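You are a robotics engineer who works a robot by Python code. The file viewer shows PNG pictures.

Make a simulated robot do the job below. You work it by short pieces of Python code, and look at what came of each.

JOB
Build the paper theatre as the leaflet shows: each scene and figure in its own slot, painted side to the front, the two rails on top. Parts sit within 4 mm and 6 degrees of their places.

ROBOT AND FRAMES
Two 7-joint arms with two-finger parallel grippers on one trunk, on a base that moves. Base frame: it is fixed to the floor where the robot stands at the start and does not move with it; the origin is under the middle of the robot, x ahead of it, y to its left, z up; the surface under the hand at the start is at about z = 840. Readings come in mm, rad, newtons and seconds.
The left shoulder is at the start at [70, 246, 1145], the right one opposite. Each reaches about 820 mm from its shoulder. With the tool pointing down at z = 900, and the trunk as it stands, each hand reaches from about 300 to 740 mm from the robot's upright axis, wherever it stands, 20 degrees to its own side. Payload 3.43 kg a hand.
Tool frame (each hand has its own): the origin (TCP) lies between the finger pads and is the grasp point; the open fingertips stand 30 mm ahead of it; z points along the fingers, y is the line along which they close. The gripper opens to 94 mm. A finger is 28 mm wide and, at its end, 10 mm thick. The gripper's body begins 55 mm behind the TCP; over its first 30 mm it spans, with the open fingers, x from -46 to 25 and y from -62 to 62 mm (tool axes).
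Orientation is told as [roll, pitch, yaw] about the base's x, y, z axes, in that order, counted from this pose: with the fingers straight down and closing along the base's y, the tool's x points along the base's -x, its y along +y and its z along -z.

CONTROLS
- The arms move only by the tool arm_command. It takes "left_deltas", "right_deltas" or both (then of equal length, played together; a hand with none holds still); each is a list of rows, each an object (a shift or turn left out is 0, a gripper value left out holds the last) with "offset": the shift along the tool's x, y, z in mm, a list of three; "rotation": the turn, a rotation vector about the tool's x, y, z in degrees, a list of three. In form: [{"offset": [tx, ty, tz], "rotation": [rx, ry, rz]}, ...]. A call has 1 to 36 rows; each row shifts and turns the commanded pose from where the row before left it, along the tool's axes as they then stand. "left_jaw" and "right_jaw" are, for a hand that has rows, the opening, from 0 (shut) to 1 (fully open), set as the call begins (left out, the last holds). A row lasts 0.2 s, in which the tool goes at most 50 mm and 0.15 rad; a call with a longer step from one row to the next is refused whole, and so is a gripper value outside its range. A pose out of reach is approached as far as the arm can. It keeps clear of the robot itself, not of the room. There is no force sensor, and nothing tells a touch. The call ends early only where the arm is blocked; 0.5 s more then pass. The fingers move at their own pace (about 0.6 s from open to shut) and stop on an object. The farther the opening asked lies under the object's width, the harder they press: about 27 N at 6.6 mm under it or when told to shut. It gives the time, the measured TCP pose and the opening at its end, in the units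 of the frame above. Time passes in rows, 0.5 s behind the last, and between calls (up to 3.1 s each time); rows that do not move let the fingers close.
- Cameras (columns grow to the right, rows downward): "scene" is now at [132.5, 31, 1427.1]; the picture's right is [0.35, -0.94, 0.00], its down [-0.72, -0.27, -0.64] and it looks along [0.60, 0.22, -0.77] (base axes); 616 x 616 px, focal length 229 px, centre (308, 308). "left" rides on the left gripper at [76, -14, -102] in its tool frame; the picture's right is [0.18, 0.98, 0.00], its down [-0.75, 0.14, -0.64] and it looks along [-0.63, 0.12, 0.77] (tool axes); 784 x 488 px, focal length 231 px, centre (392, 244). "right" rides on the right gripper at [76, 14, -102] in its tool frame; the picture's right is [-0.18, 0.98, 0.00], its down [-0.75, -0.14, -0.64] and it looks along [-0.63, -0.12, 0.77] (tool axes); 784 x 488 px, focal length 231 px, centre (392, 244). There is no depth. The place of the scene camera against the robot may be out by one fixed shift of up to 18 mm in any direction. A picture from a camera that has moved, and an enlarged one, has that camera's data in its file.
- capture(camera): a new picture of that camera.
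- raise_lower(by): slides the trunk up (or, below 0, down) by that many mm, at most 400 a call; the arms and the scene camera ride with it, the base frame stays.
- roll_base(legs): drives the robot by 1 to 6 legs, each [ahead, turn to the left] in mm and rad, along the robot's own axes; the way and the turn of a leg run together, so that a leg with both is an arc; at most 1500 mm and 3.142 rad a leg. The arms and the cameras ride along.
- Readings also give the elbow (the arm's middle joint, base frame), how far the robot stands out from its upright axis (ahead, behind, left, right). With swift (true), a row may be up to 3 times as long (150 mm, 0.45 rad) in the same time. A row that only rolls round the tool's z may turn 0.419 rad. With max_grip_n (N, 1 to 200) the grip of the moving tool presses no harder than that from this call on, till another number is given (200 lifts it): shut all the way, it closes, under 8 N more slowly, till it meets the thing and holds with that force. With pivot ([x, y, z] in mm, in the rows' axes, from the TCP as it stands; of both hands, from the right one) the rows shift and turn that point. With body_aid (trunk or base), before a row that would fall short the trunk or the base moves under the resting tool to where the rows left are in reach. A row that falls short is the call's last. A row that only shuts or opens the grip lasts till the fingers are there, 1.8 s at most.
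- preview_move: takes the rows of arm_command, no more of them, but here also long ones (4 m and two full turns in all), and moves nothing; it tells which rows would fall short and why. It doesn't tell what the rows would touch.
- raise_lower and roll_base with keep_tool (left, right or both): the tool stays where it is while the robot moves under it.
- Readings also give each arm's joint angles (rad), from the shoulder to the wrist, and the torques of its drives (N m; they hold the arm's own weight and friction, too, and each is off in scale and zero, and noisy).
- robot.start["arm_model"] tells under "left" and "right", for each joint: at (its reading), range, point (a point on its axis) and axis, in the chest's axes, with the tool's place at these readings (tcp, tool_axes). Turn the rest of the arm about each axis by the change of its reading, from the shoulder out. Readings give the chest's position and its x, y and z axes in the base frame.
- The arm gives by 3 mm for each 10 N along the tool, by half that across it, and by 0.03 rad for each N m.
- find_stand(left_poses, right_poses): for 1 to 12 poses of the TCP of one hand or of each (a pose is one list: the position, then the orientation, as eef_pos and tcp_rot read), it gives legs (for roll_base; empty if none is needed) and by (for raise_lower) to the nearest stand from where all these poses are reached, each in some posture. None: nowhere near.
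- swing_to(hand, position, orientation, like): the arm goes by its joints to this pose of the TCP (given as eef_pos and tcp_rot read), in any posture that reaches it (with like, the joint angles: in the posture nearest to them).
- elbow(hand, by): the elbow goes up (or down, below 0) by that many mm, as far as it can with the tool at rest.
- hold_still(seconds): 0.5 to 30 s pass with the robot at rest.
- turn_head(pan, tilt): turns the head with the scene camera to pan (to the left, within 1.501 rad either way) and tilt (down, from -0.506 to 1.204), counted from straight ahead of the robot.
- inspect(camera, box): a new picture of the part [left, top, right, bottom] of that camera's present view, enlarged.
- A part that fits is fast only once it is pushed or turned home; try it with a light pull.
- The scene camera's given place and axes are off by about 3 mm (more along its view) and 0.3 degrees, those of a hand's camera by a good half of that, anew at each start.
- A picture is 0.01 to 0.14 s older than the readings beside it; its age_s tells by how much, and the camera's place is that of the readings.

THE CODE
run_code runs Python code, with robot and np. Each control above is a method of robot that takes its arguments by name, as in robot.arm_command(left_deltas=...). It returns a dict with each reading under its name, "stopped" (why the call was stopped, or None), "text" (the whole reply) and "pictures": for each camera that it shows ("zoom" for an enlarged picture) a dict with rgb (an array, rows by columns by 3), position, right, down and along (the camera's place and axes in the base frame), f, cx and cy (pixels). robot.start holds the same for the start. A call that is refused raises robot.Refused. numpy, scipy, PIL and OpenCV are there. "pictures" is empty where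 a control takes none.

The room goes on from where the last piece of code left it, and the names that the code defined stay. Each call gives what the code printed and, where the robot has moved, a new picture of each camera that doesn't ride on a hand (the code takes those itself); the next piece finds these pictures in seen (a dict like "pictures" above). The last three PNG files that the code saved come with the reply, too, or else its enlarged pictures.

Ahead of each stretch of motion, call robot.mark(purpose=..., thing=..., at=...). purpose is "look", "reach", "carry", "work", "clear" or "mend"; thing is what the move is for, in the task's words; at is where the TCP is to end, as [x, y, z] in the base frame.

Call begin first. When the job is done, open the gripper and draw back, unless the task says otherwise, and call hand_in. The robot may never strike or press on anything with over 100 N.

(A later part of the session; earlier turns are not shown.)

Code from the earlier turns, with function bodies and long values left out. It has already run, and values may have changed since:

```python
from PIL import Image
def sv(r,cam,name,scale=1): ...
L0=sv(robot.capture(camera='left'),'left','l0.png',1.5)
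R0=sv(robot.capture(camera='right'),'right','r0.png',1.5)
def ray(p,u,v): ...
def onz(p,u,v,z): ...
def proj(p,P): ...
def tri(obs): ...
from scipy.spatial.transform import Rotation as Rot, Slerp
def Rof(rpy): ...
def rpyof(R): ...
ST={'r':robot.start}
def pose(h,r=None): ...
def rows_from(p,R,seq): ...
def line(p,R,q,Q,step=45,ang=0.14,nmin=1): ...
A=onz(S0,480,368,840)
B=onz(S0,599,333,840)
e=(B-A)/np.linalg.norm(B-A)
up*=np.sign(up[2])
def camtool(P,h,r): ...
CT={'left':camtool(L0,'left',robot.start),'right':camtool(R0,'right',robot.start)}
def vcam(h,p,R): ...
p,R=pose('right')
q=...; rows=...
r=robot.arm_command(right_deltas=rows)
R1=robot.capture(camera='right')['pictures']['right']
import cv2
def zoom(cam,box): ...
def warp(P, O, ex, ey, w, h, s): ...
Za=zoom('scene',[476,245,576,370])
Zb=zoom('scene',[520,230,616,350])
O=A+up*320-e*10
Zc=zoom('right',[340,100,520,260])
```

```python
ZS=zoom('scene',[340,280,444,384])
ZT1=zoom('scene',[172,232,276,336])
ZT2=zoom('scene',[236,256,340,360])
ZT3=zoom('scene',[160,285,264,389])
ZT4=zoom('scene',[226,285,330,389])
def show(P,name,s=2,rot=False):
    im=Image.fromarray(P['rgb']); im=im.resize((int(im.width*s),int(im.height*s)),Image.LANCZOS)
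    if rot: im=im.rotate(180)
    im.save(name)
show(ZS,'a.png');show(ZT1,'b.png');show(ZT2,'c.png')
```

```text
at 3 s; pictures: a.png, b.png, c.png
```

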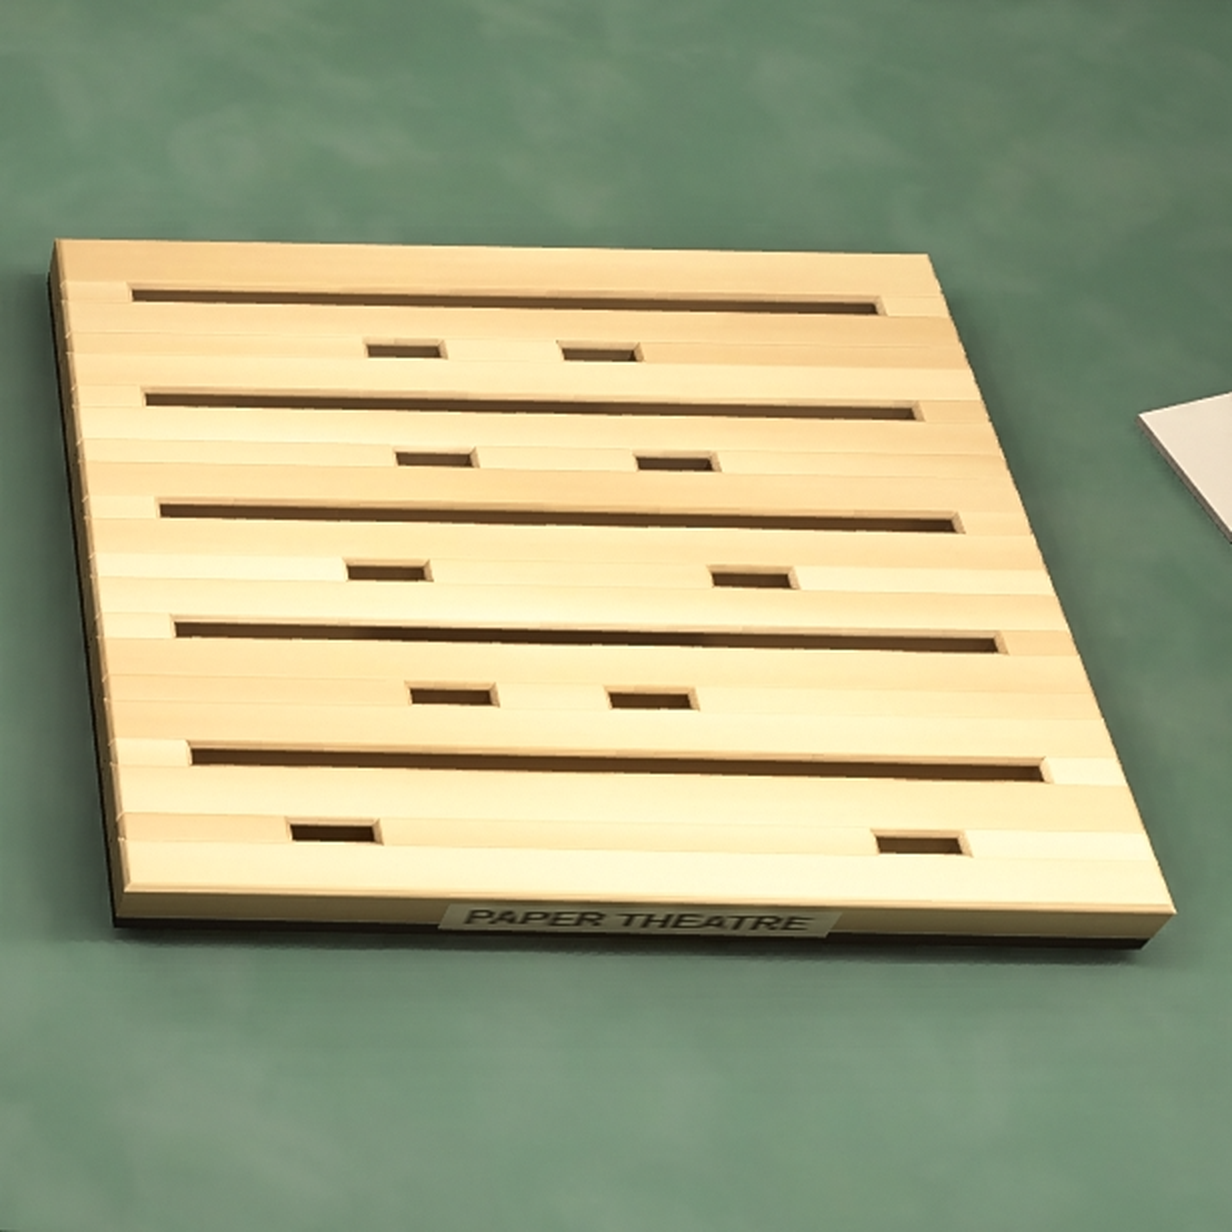

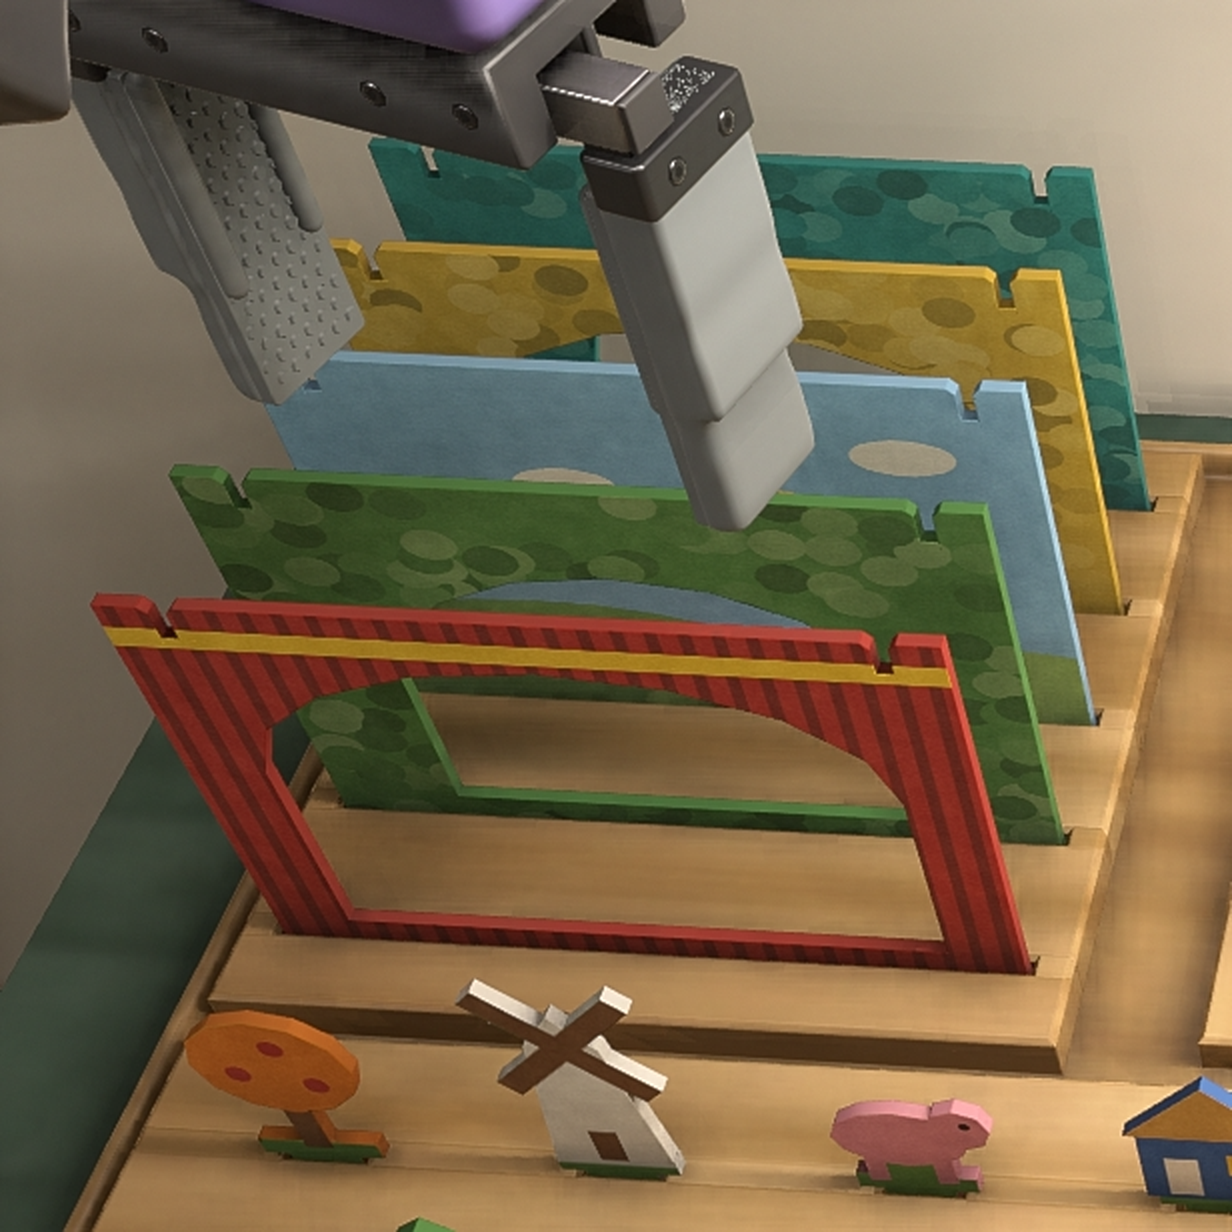

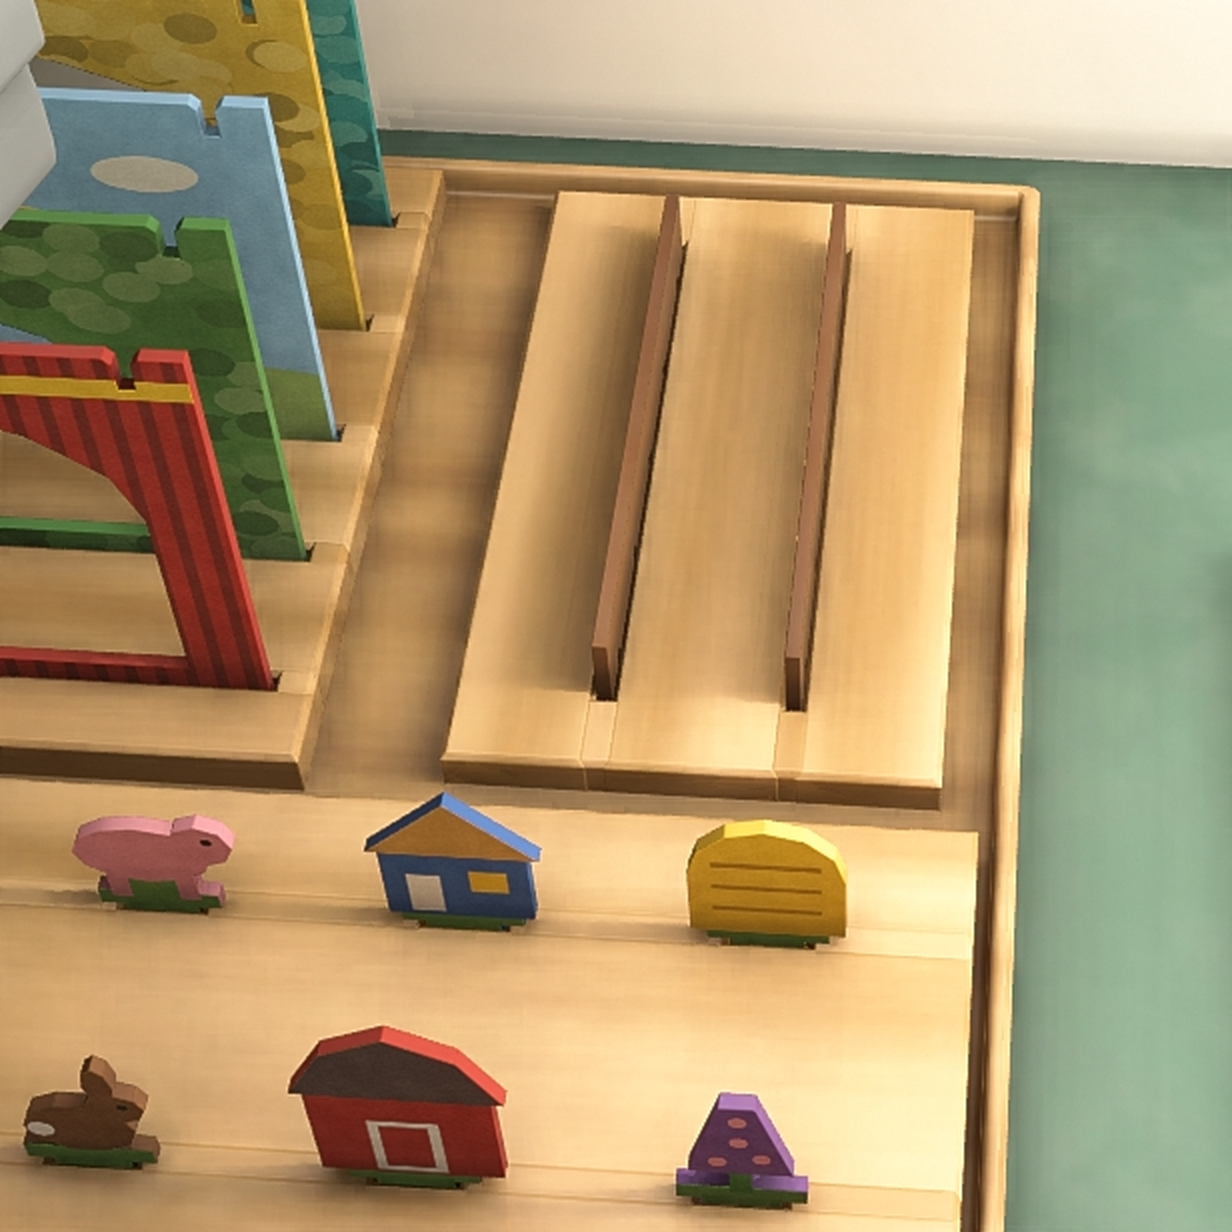

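```python
ZL1=zoom('left',[330,110,560,290])
ZL2=zoom('left',[160,0,520,140])
ZL3=zoom('left',[0,65,240,240])
show(ZL1,'a.png');show(ZL2,'b.png');show(ZL3,'c.png')
```

```text
at 3 s; pictures: a.png, b.png, c.png
```

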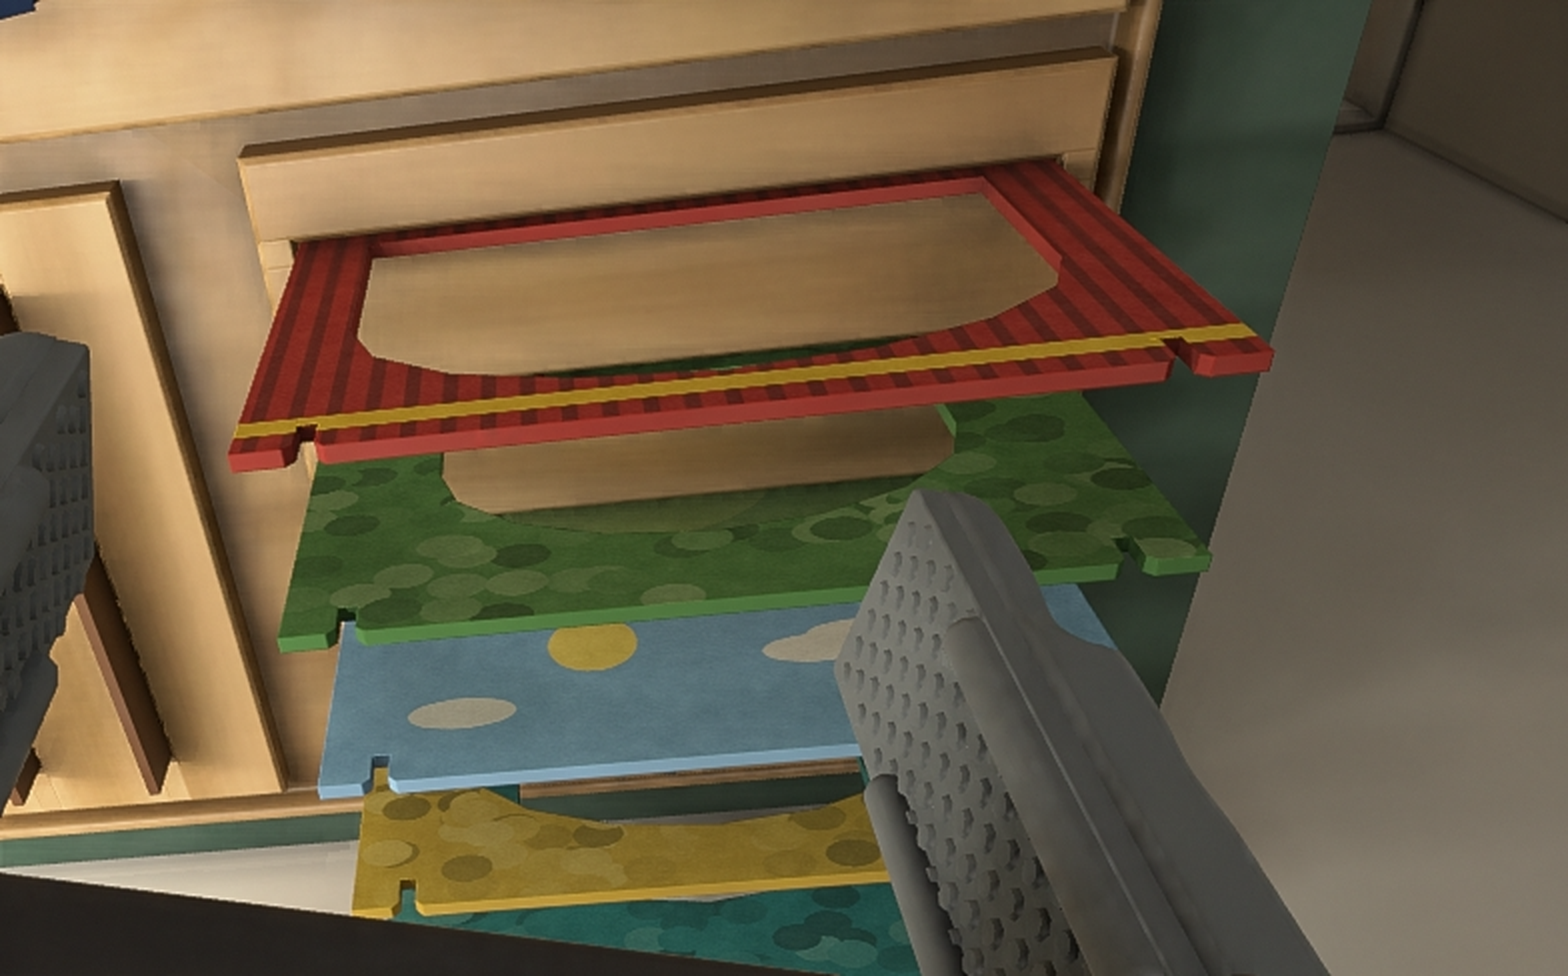

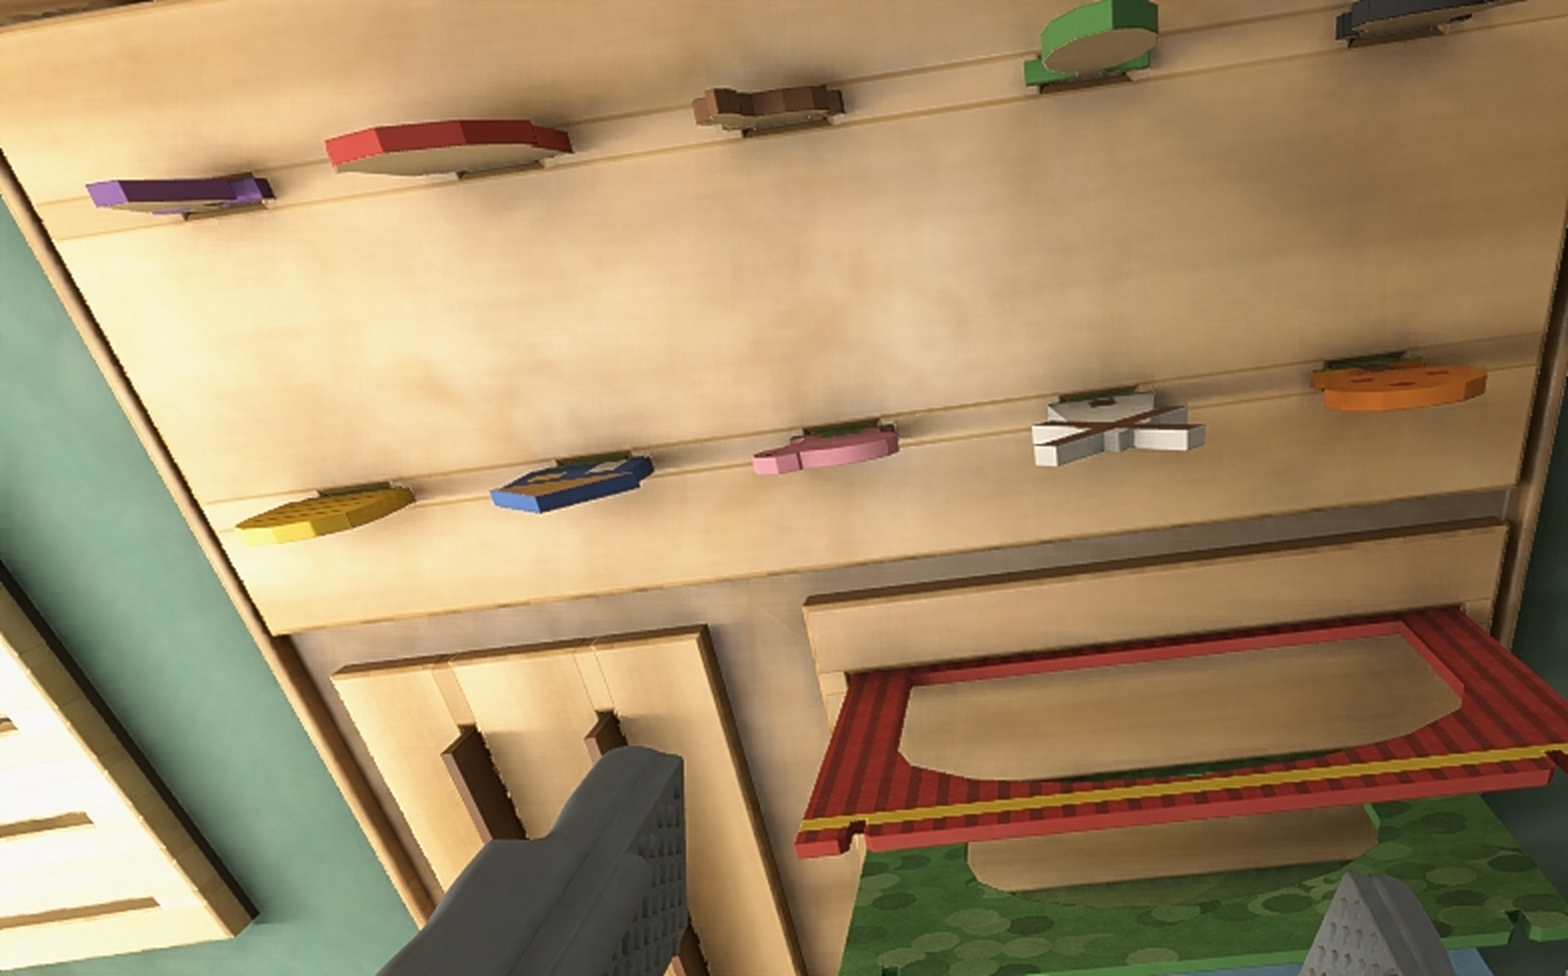

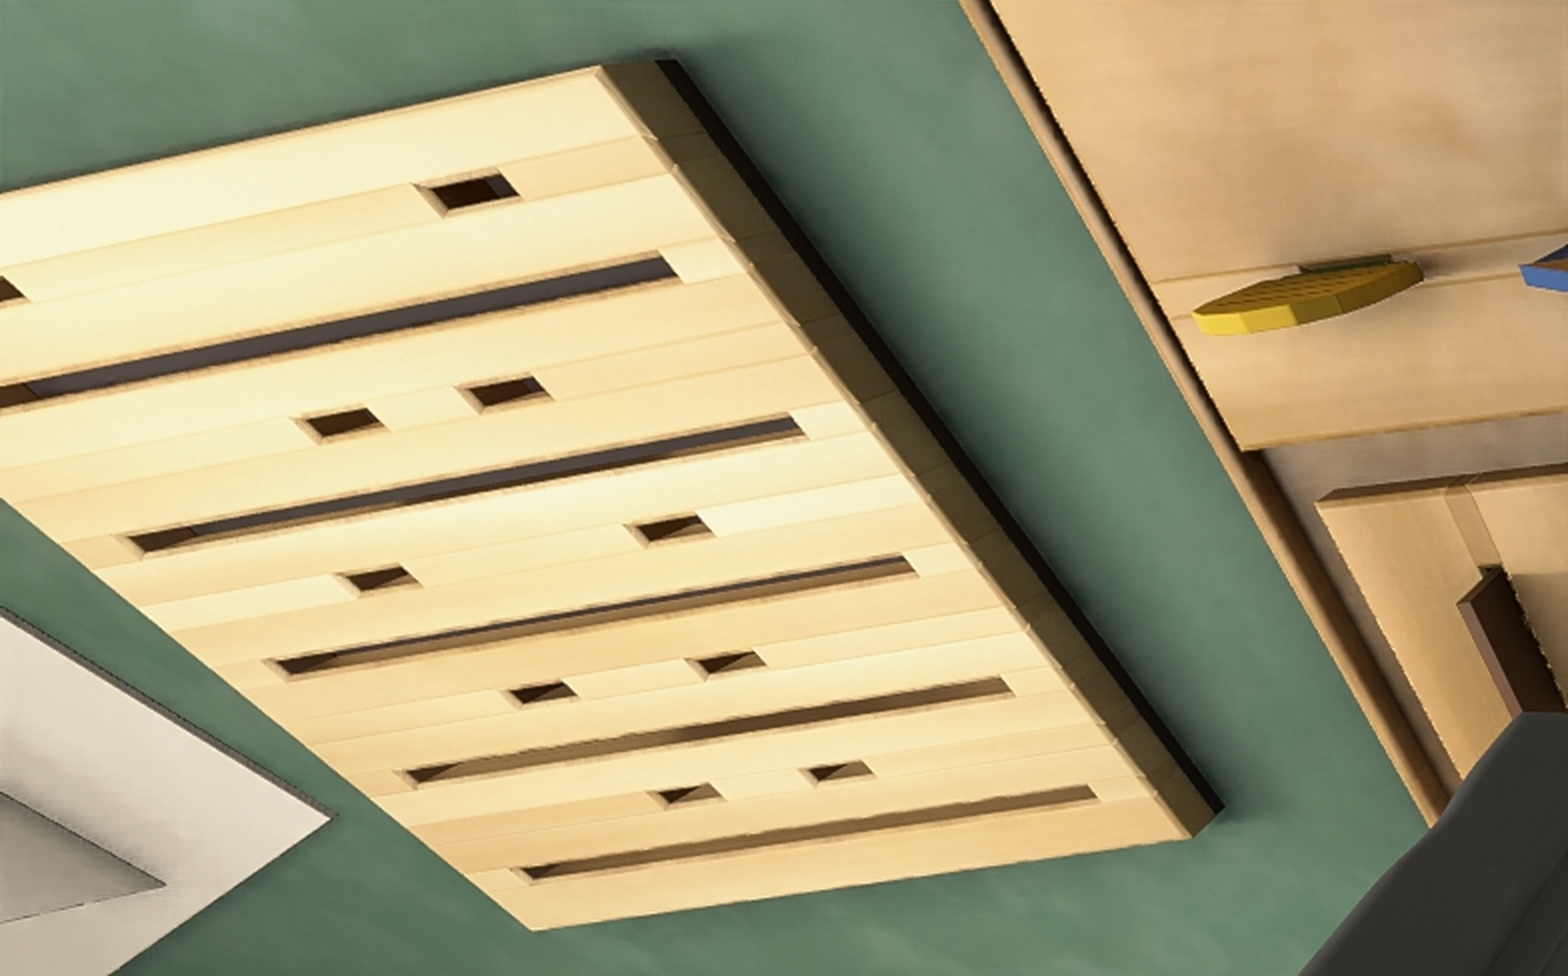

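```python
from scipy.optimize import least_squares
pts={
'stFL':[(ZS,128,889),(ZL3,600,68),(R0,643/.75,279/.75)],
'stBL':[(ZS,57,239),(ZL3,1191,838),(R0,703/.75,398/.75)],
'stBR':[(ZS,928,254),(ZL3,532,930)],
'stFLb':[(ZS,114,927),(ZL3,677,60)],
'sl1':[(ZS,333,829),(ZL3,468,192),(R0,611/.75,314/.75)],
'sl2':[(ZS,451,694),(ZL3,504,391)],
'sl3':[(ZS,651,698),(ZL3,340,423)],
'sl4':[(ZS,404,349),(ZL3,838,771)],
'redTR':[(ZT1,941,643),(ZL1,230,453)],
'redTL':[(ZT1,92,603),(ZL1,1274,350)],
'grTR':[(ZT1,985,511),(ZL1,279,637)],
'grTL':[(ZT1,170,473),(ZL1,1211,555)],
'skyTR':[(ZT1,1022,390),(ZL1,318,787)],
'yeTR':[(ZT1,1056,277),(ZL1,353,908)],
'rackFR':[(ZT1,1055,1045),(ZL1,241,159)],
'rackFL':[(ZT1,208,1001),(ZL1,1115,57)],
'housepk':[(ZT2,444,807),(ZL2,493,492)],
'railrackFR':[(ZT2,941,787),(ZL2,332,678)],
'railrackFL':[(ZT2,443,759),(ZL2,702,632)],
'redBR':[(ZT1,1028,972),(ZL1,299,242)],
}
def adj(P,t,rv):
    Q=dict(P);M=Rot.from_rotvec(rv).as_matrix()
    Q['position']=np.array(P['position'])+t
    for k in('right','down','along'):Q[k]=M@np.array(P[k])
    return Q
scn={id(x) for x in (ZS,ZT1,ZT2)}
def obs(n,x): return [((adj(P,x[:3],x[3:6]) if id(P) in scn else P),u/2,v/2) for P,u,v in pts[n]]
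def res(x):
    o=[]
    for n in pts:
        ob=obs(n,x);X,_=tri(ob)
        for P,u,v in ob:o+=list((proj(P,X)-[u,v])/1.0)
    return np.r_[o,x[:3]/10,x[3:6]/0.005]
s=least_squares(res,np.zeros(6),x_scale=[1,1,1,.001,.001,.001]);XS=s.x;print(XS[:3],np.degrees(XS[3:]))
th=np.radians(17.3)
def T(X,th=th): return np.array([X[0]*np.cos(th)+X[1]*np.sin(th),-X[0]*np.sin(th)+X[1]*np.cos(th),X[2]])
for n in pts:
    X,e_=tri(obs(n,XS));print(n,X,T(X),e_)
```

```text
[  4.55 -11.94  -3.12] [-0.03 -0.08  0.18]
stFL [457.86  15.61 856.98] [ 441.79 -121.25  856.98] [4.5, 4.7, 2.5]
stBL [648.41  82.63 857.85] [ 643.65 -113.93  857.85] [0.4, 1.2, 0.4]
stBR [ 726.86 -143.31  859.87] [ 651.36 -352.97  859.87] [0.2, 0.3]
stFLb [459.14  16.18 839.8 ] [ 443.19 -121.09  839.8 ] [0.0, 0.1]
sl1 [489.48 -24.56 860.57] [ 460.04 -169.01  860.57] [2.3, 1.9, 1.1]
sl2 [537.37 -44.75 860.15] [ 499.75 -202.52  860.15] [0.1, 0.0]
sl3 [553.48 -90.21 860.25] [ 501.62 -250.72  860.25] [0.1, 0.2]
sl4 [641.52 -14.4  859.89] [ 608.22 -204.52  859.89] [0.0, 0.1]
redTR [498.17 321.01 977.68] [571.09 158.35 977.68] [1.0, 1.0]
redTL [440.27 514.47 976.68] [573.34 360.27 976.68] [0.8, 1.0]
grTR [542.19 334.05 976.95] [616.99 157.7  976.95] [0.6, 0.6]
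grTL [484.25 528.12 976.21] [619.39 360.23 976.21] [0.2, 0.2]
skyTR [584.99 347.02 977.67] [661.72 157.36 977.67] [0.2, 0.3]
yeTR [627.92 360.46 977.76] [706.7  157.42 977.76] [0.4, 0.3]
rackFR [479.63 303.17 854.4 ] [548.09 146.82 854.4 ] [0.5, 0.5]
rackFL [414.3  519.41 853.03] [550.02 372.71 853.03] [0.6, 0.6]
housepk [444.91 233.86 916.79] [494.33  90.98 916.79] [4.8, 4.6]
railrackFR [532.95 143.99 852.85] [551.66 -21.01 852.85] [0.7, 0.6]
railrackFL [495.05 269.07 851.79] [552.67 109.68 851.79] [0.8, 0.6]
redBR [497.59 320.34 856.22] [570.34 157.88 856.22] [0.1, 0.0]
at 3 s; pictures: none, as the robot has not moved
```

```python
from PIL import ImageDraw
def SC(P): return adj(P,XS[:3],XS[3:])
def frame(deg):
    t=np.radians(deg);return np.array([np.cos(t),np.sin(t),0]),np.array([-np.sin(t),np.cos(t),0])
Zv=np.array([0,0,1.])
def grid(img,x0,dx,y0,dy,s,step=10,col=(0,255,255)):
    # label axes: column value = x0+dx*i/s, row value = y0+dy*j/s
    im=Image.fromarray(img);d=ImageDraw.Draw(im,'RGBA');W,H=im.size
    xs=sorted([x0,x0+dx*W/s]);ys=sorted([y0,y0+dy*H/s])
    for x in np.arange(np.ceil(xs[0]/step)*step,xs[1],step):
        i=(x-x0)/dx*s;d.line([(i,0),(i,H)],fill=col+(70,));d.text((i+2,2),'%d'%x,fill=(255,255,255,255),stroke_width=1,stroke_fill=(0,0,0,255))
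    for y in np.arange(np.ceil(ys[0]/step)*step,ys[1],step):
        j=(y-y0)/dy*s;d.line([(0,j),(W,j)],fill=col+(70,));d.text((2,j+1),'%d'%y,fill=(255,255,255,255),stroke_width=1,stroke_fill=(0,0,0,255))
    return im
def top(P,deg,a1,b1,w,h,z,s,step=10):
    ea,eb=frame(deg);img=warp(P,ea*a1+eb*b1+Zv*z,-eb,-ea,w,h,s);return grid(img,b1,-1,a1,-1,s,step)
def front(P,deg,a,b1,z1,w,h,s,step=10):
    ea,eb=frame(deg);img=warp(P,ea*a+eb*b1+Zv*z1,-eb,-Zv,w,h,s);return grid(img,b1,-1,z1,-1,s,step)
top(SC(ZS),19.2,650,-125,260,225,860,5.5).save('a.png')
top(ZL3,19.2,650,-125,260,225,860,5.5).save('b.png')
top(ZL2,16.65,600,400,420,220,854,3.6).save('c.png')
```

```text
at 3 s; pictures: a.png, b.png, c.png
```

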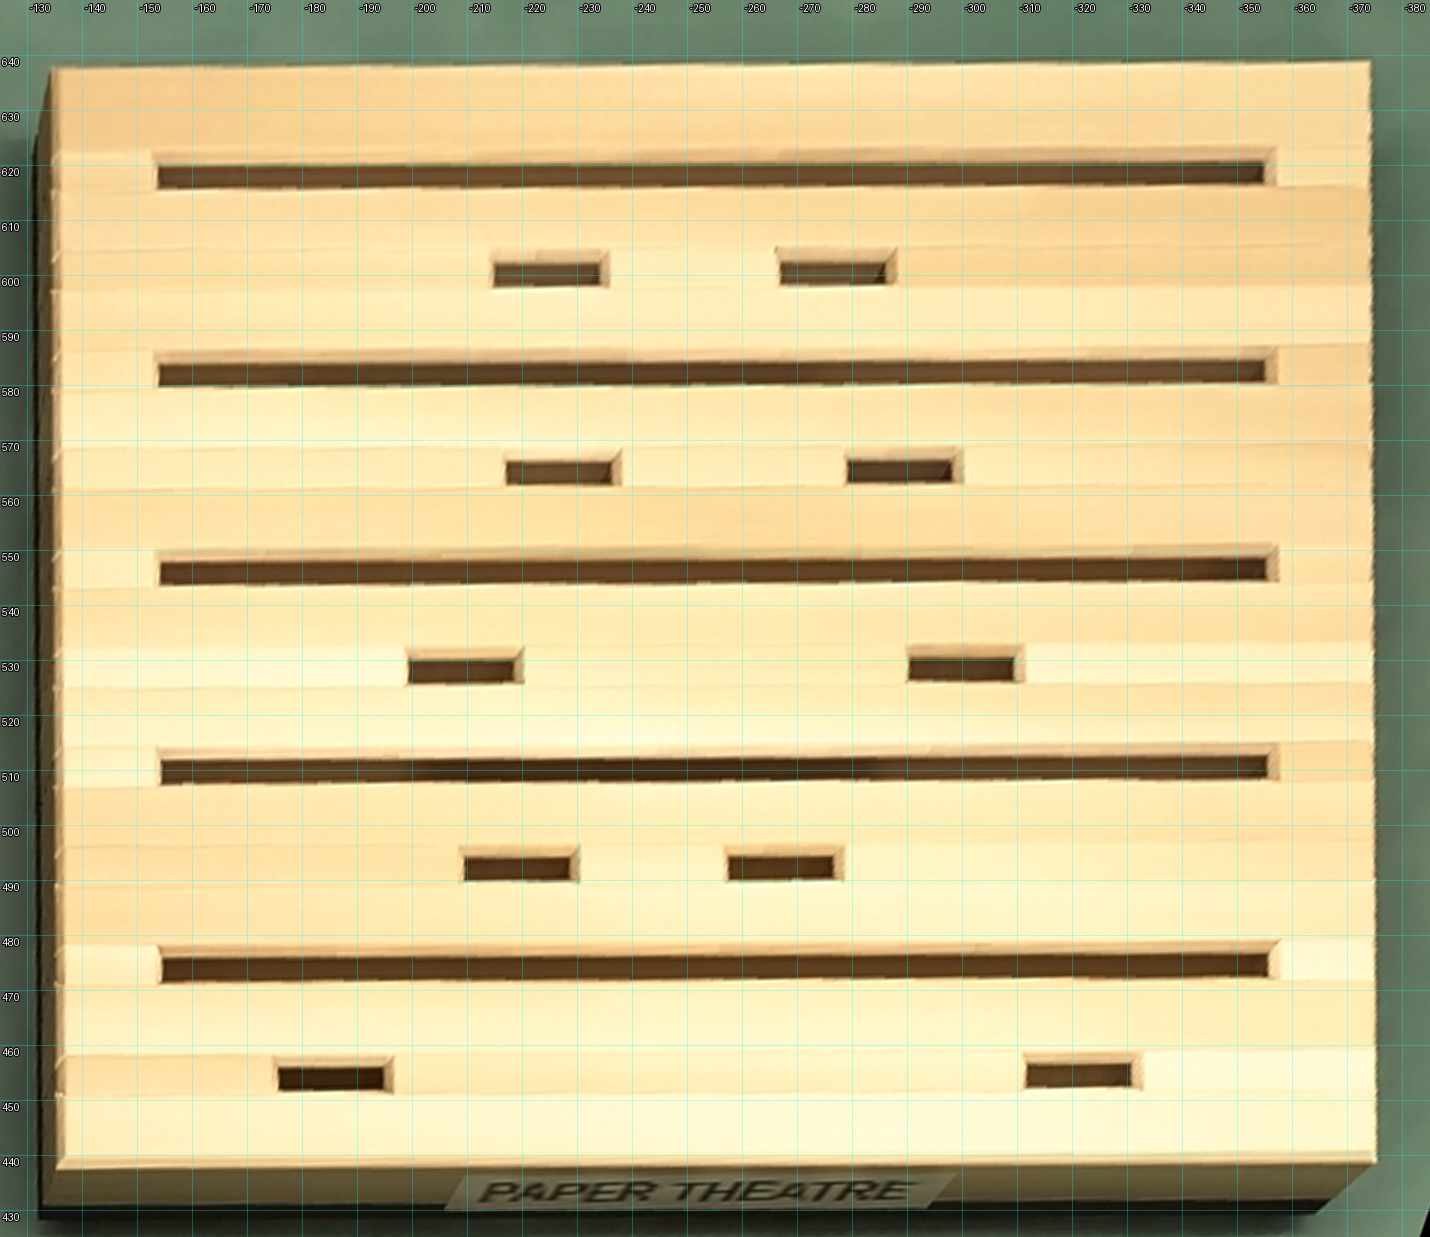

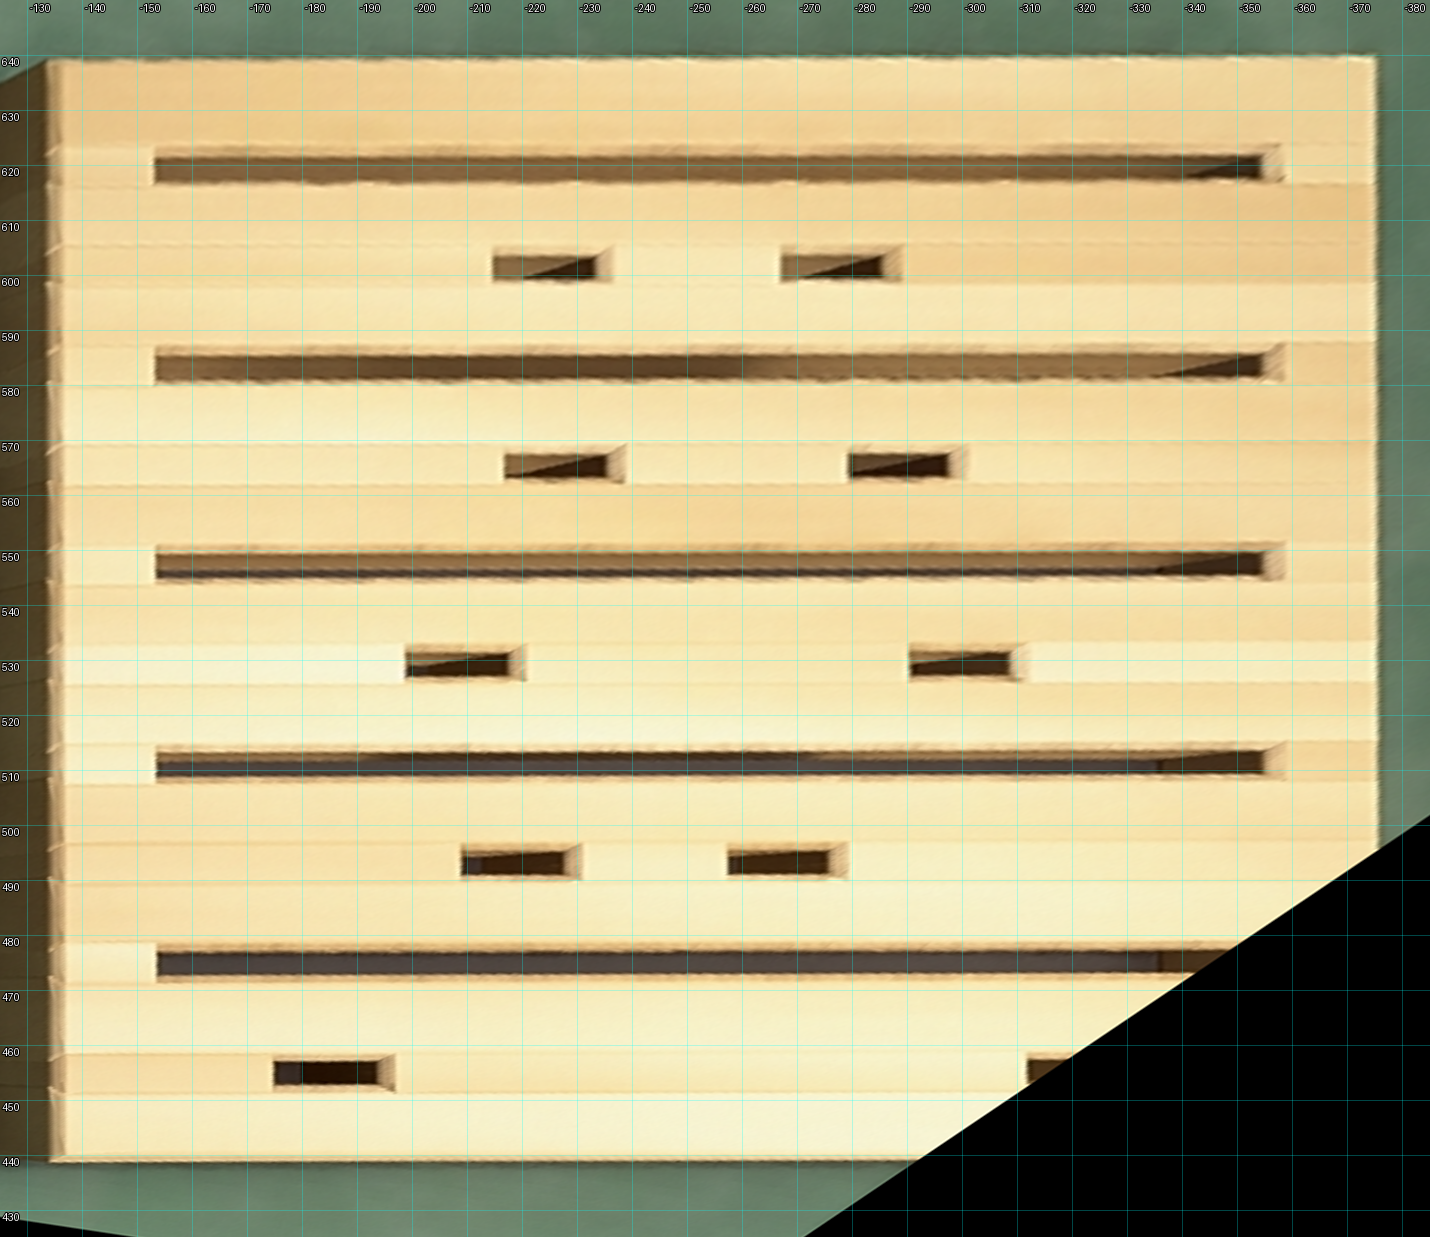

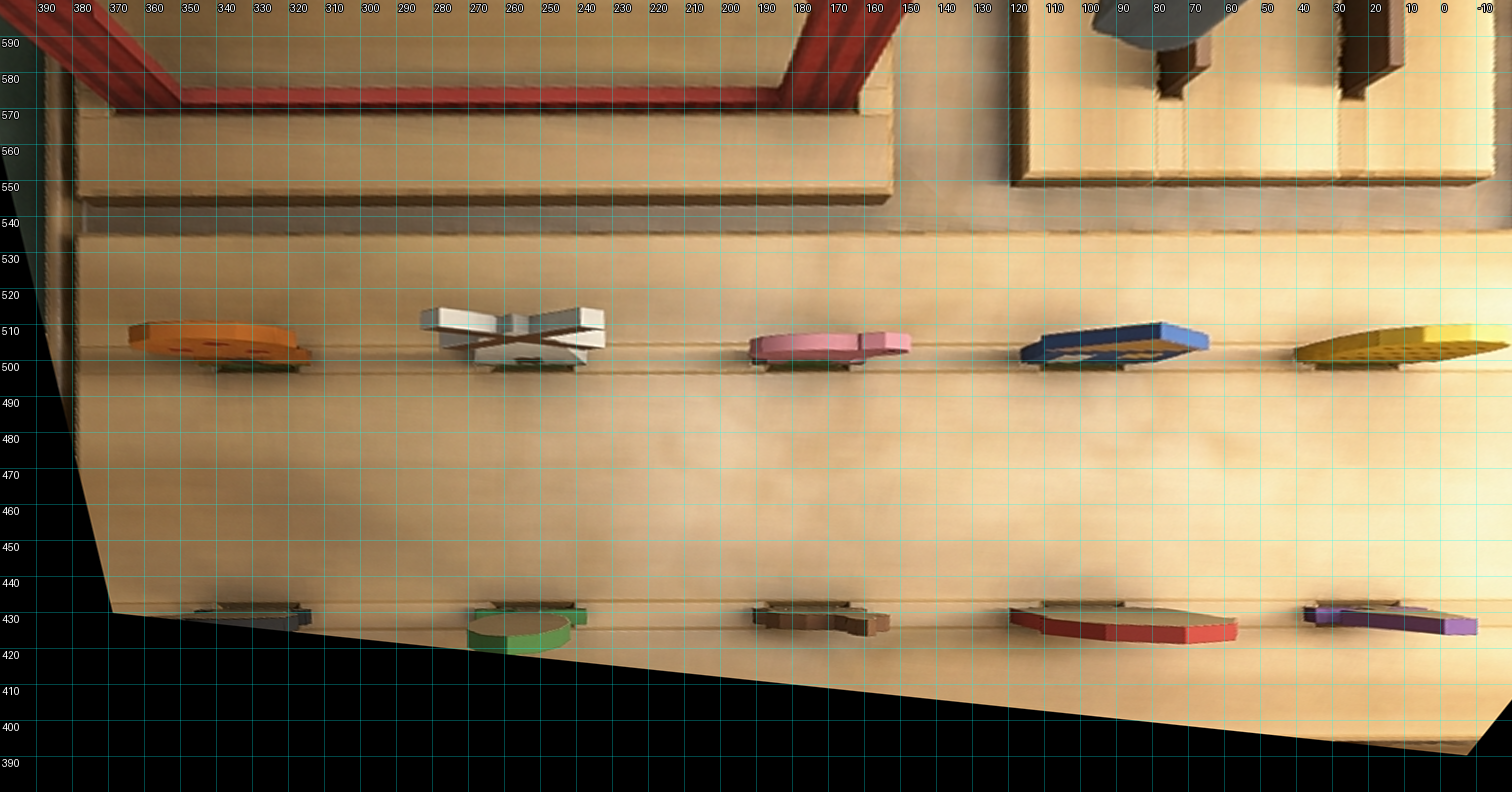

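```python
def stack(ims,name,vert=True):
    W=max(i.width for i in ims) if vert else sum(i.width for i in ims)
    H=sum(i.height for i in ims) if vert else max(i.height for i in ims)
    o=Image.new('RGB',(W,H));k=0
    for i in ims:
        o.paste(i,(0,k) if vert else (k,0));k+=i.height if vert else i.width
    o.save(name)
stack([front(SC(ZT3),16.65,498.8,370,940,230,95,6.5),front(SC(ZT3),16.65,427.3,370,940,230,95,6.5)],'a.png')
stack([front(SC(ZT4),16.65,498.8,215,940,230,95,6.5),front(SC(ZT4),16.65,427.3,215,940,230,95,6.5)],'b.png')
front(SC(ZT1),16.65,569.8,385,990,240,145,6).save('c.png')
```

```text
at 3 s; pictures: a.png, b.png, c.png
```

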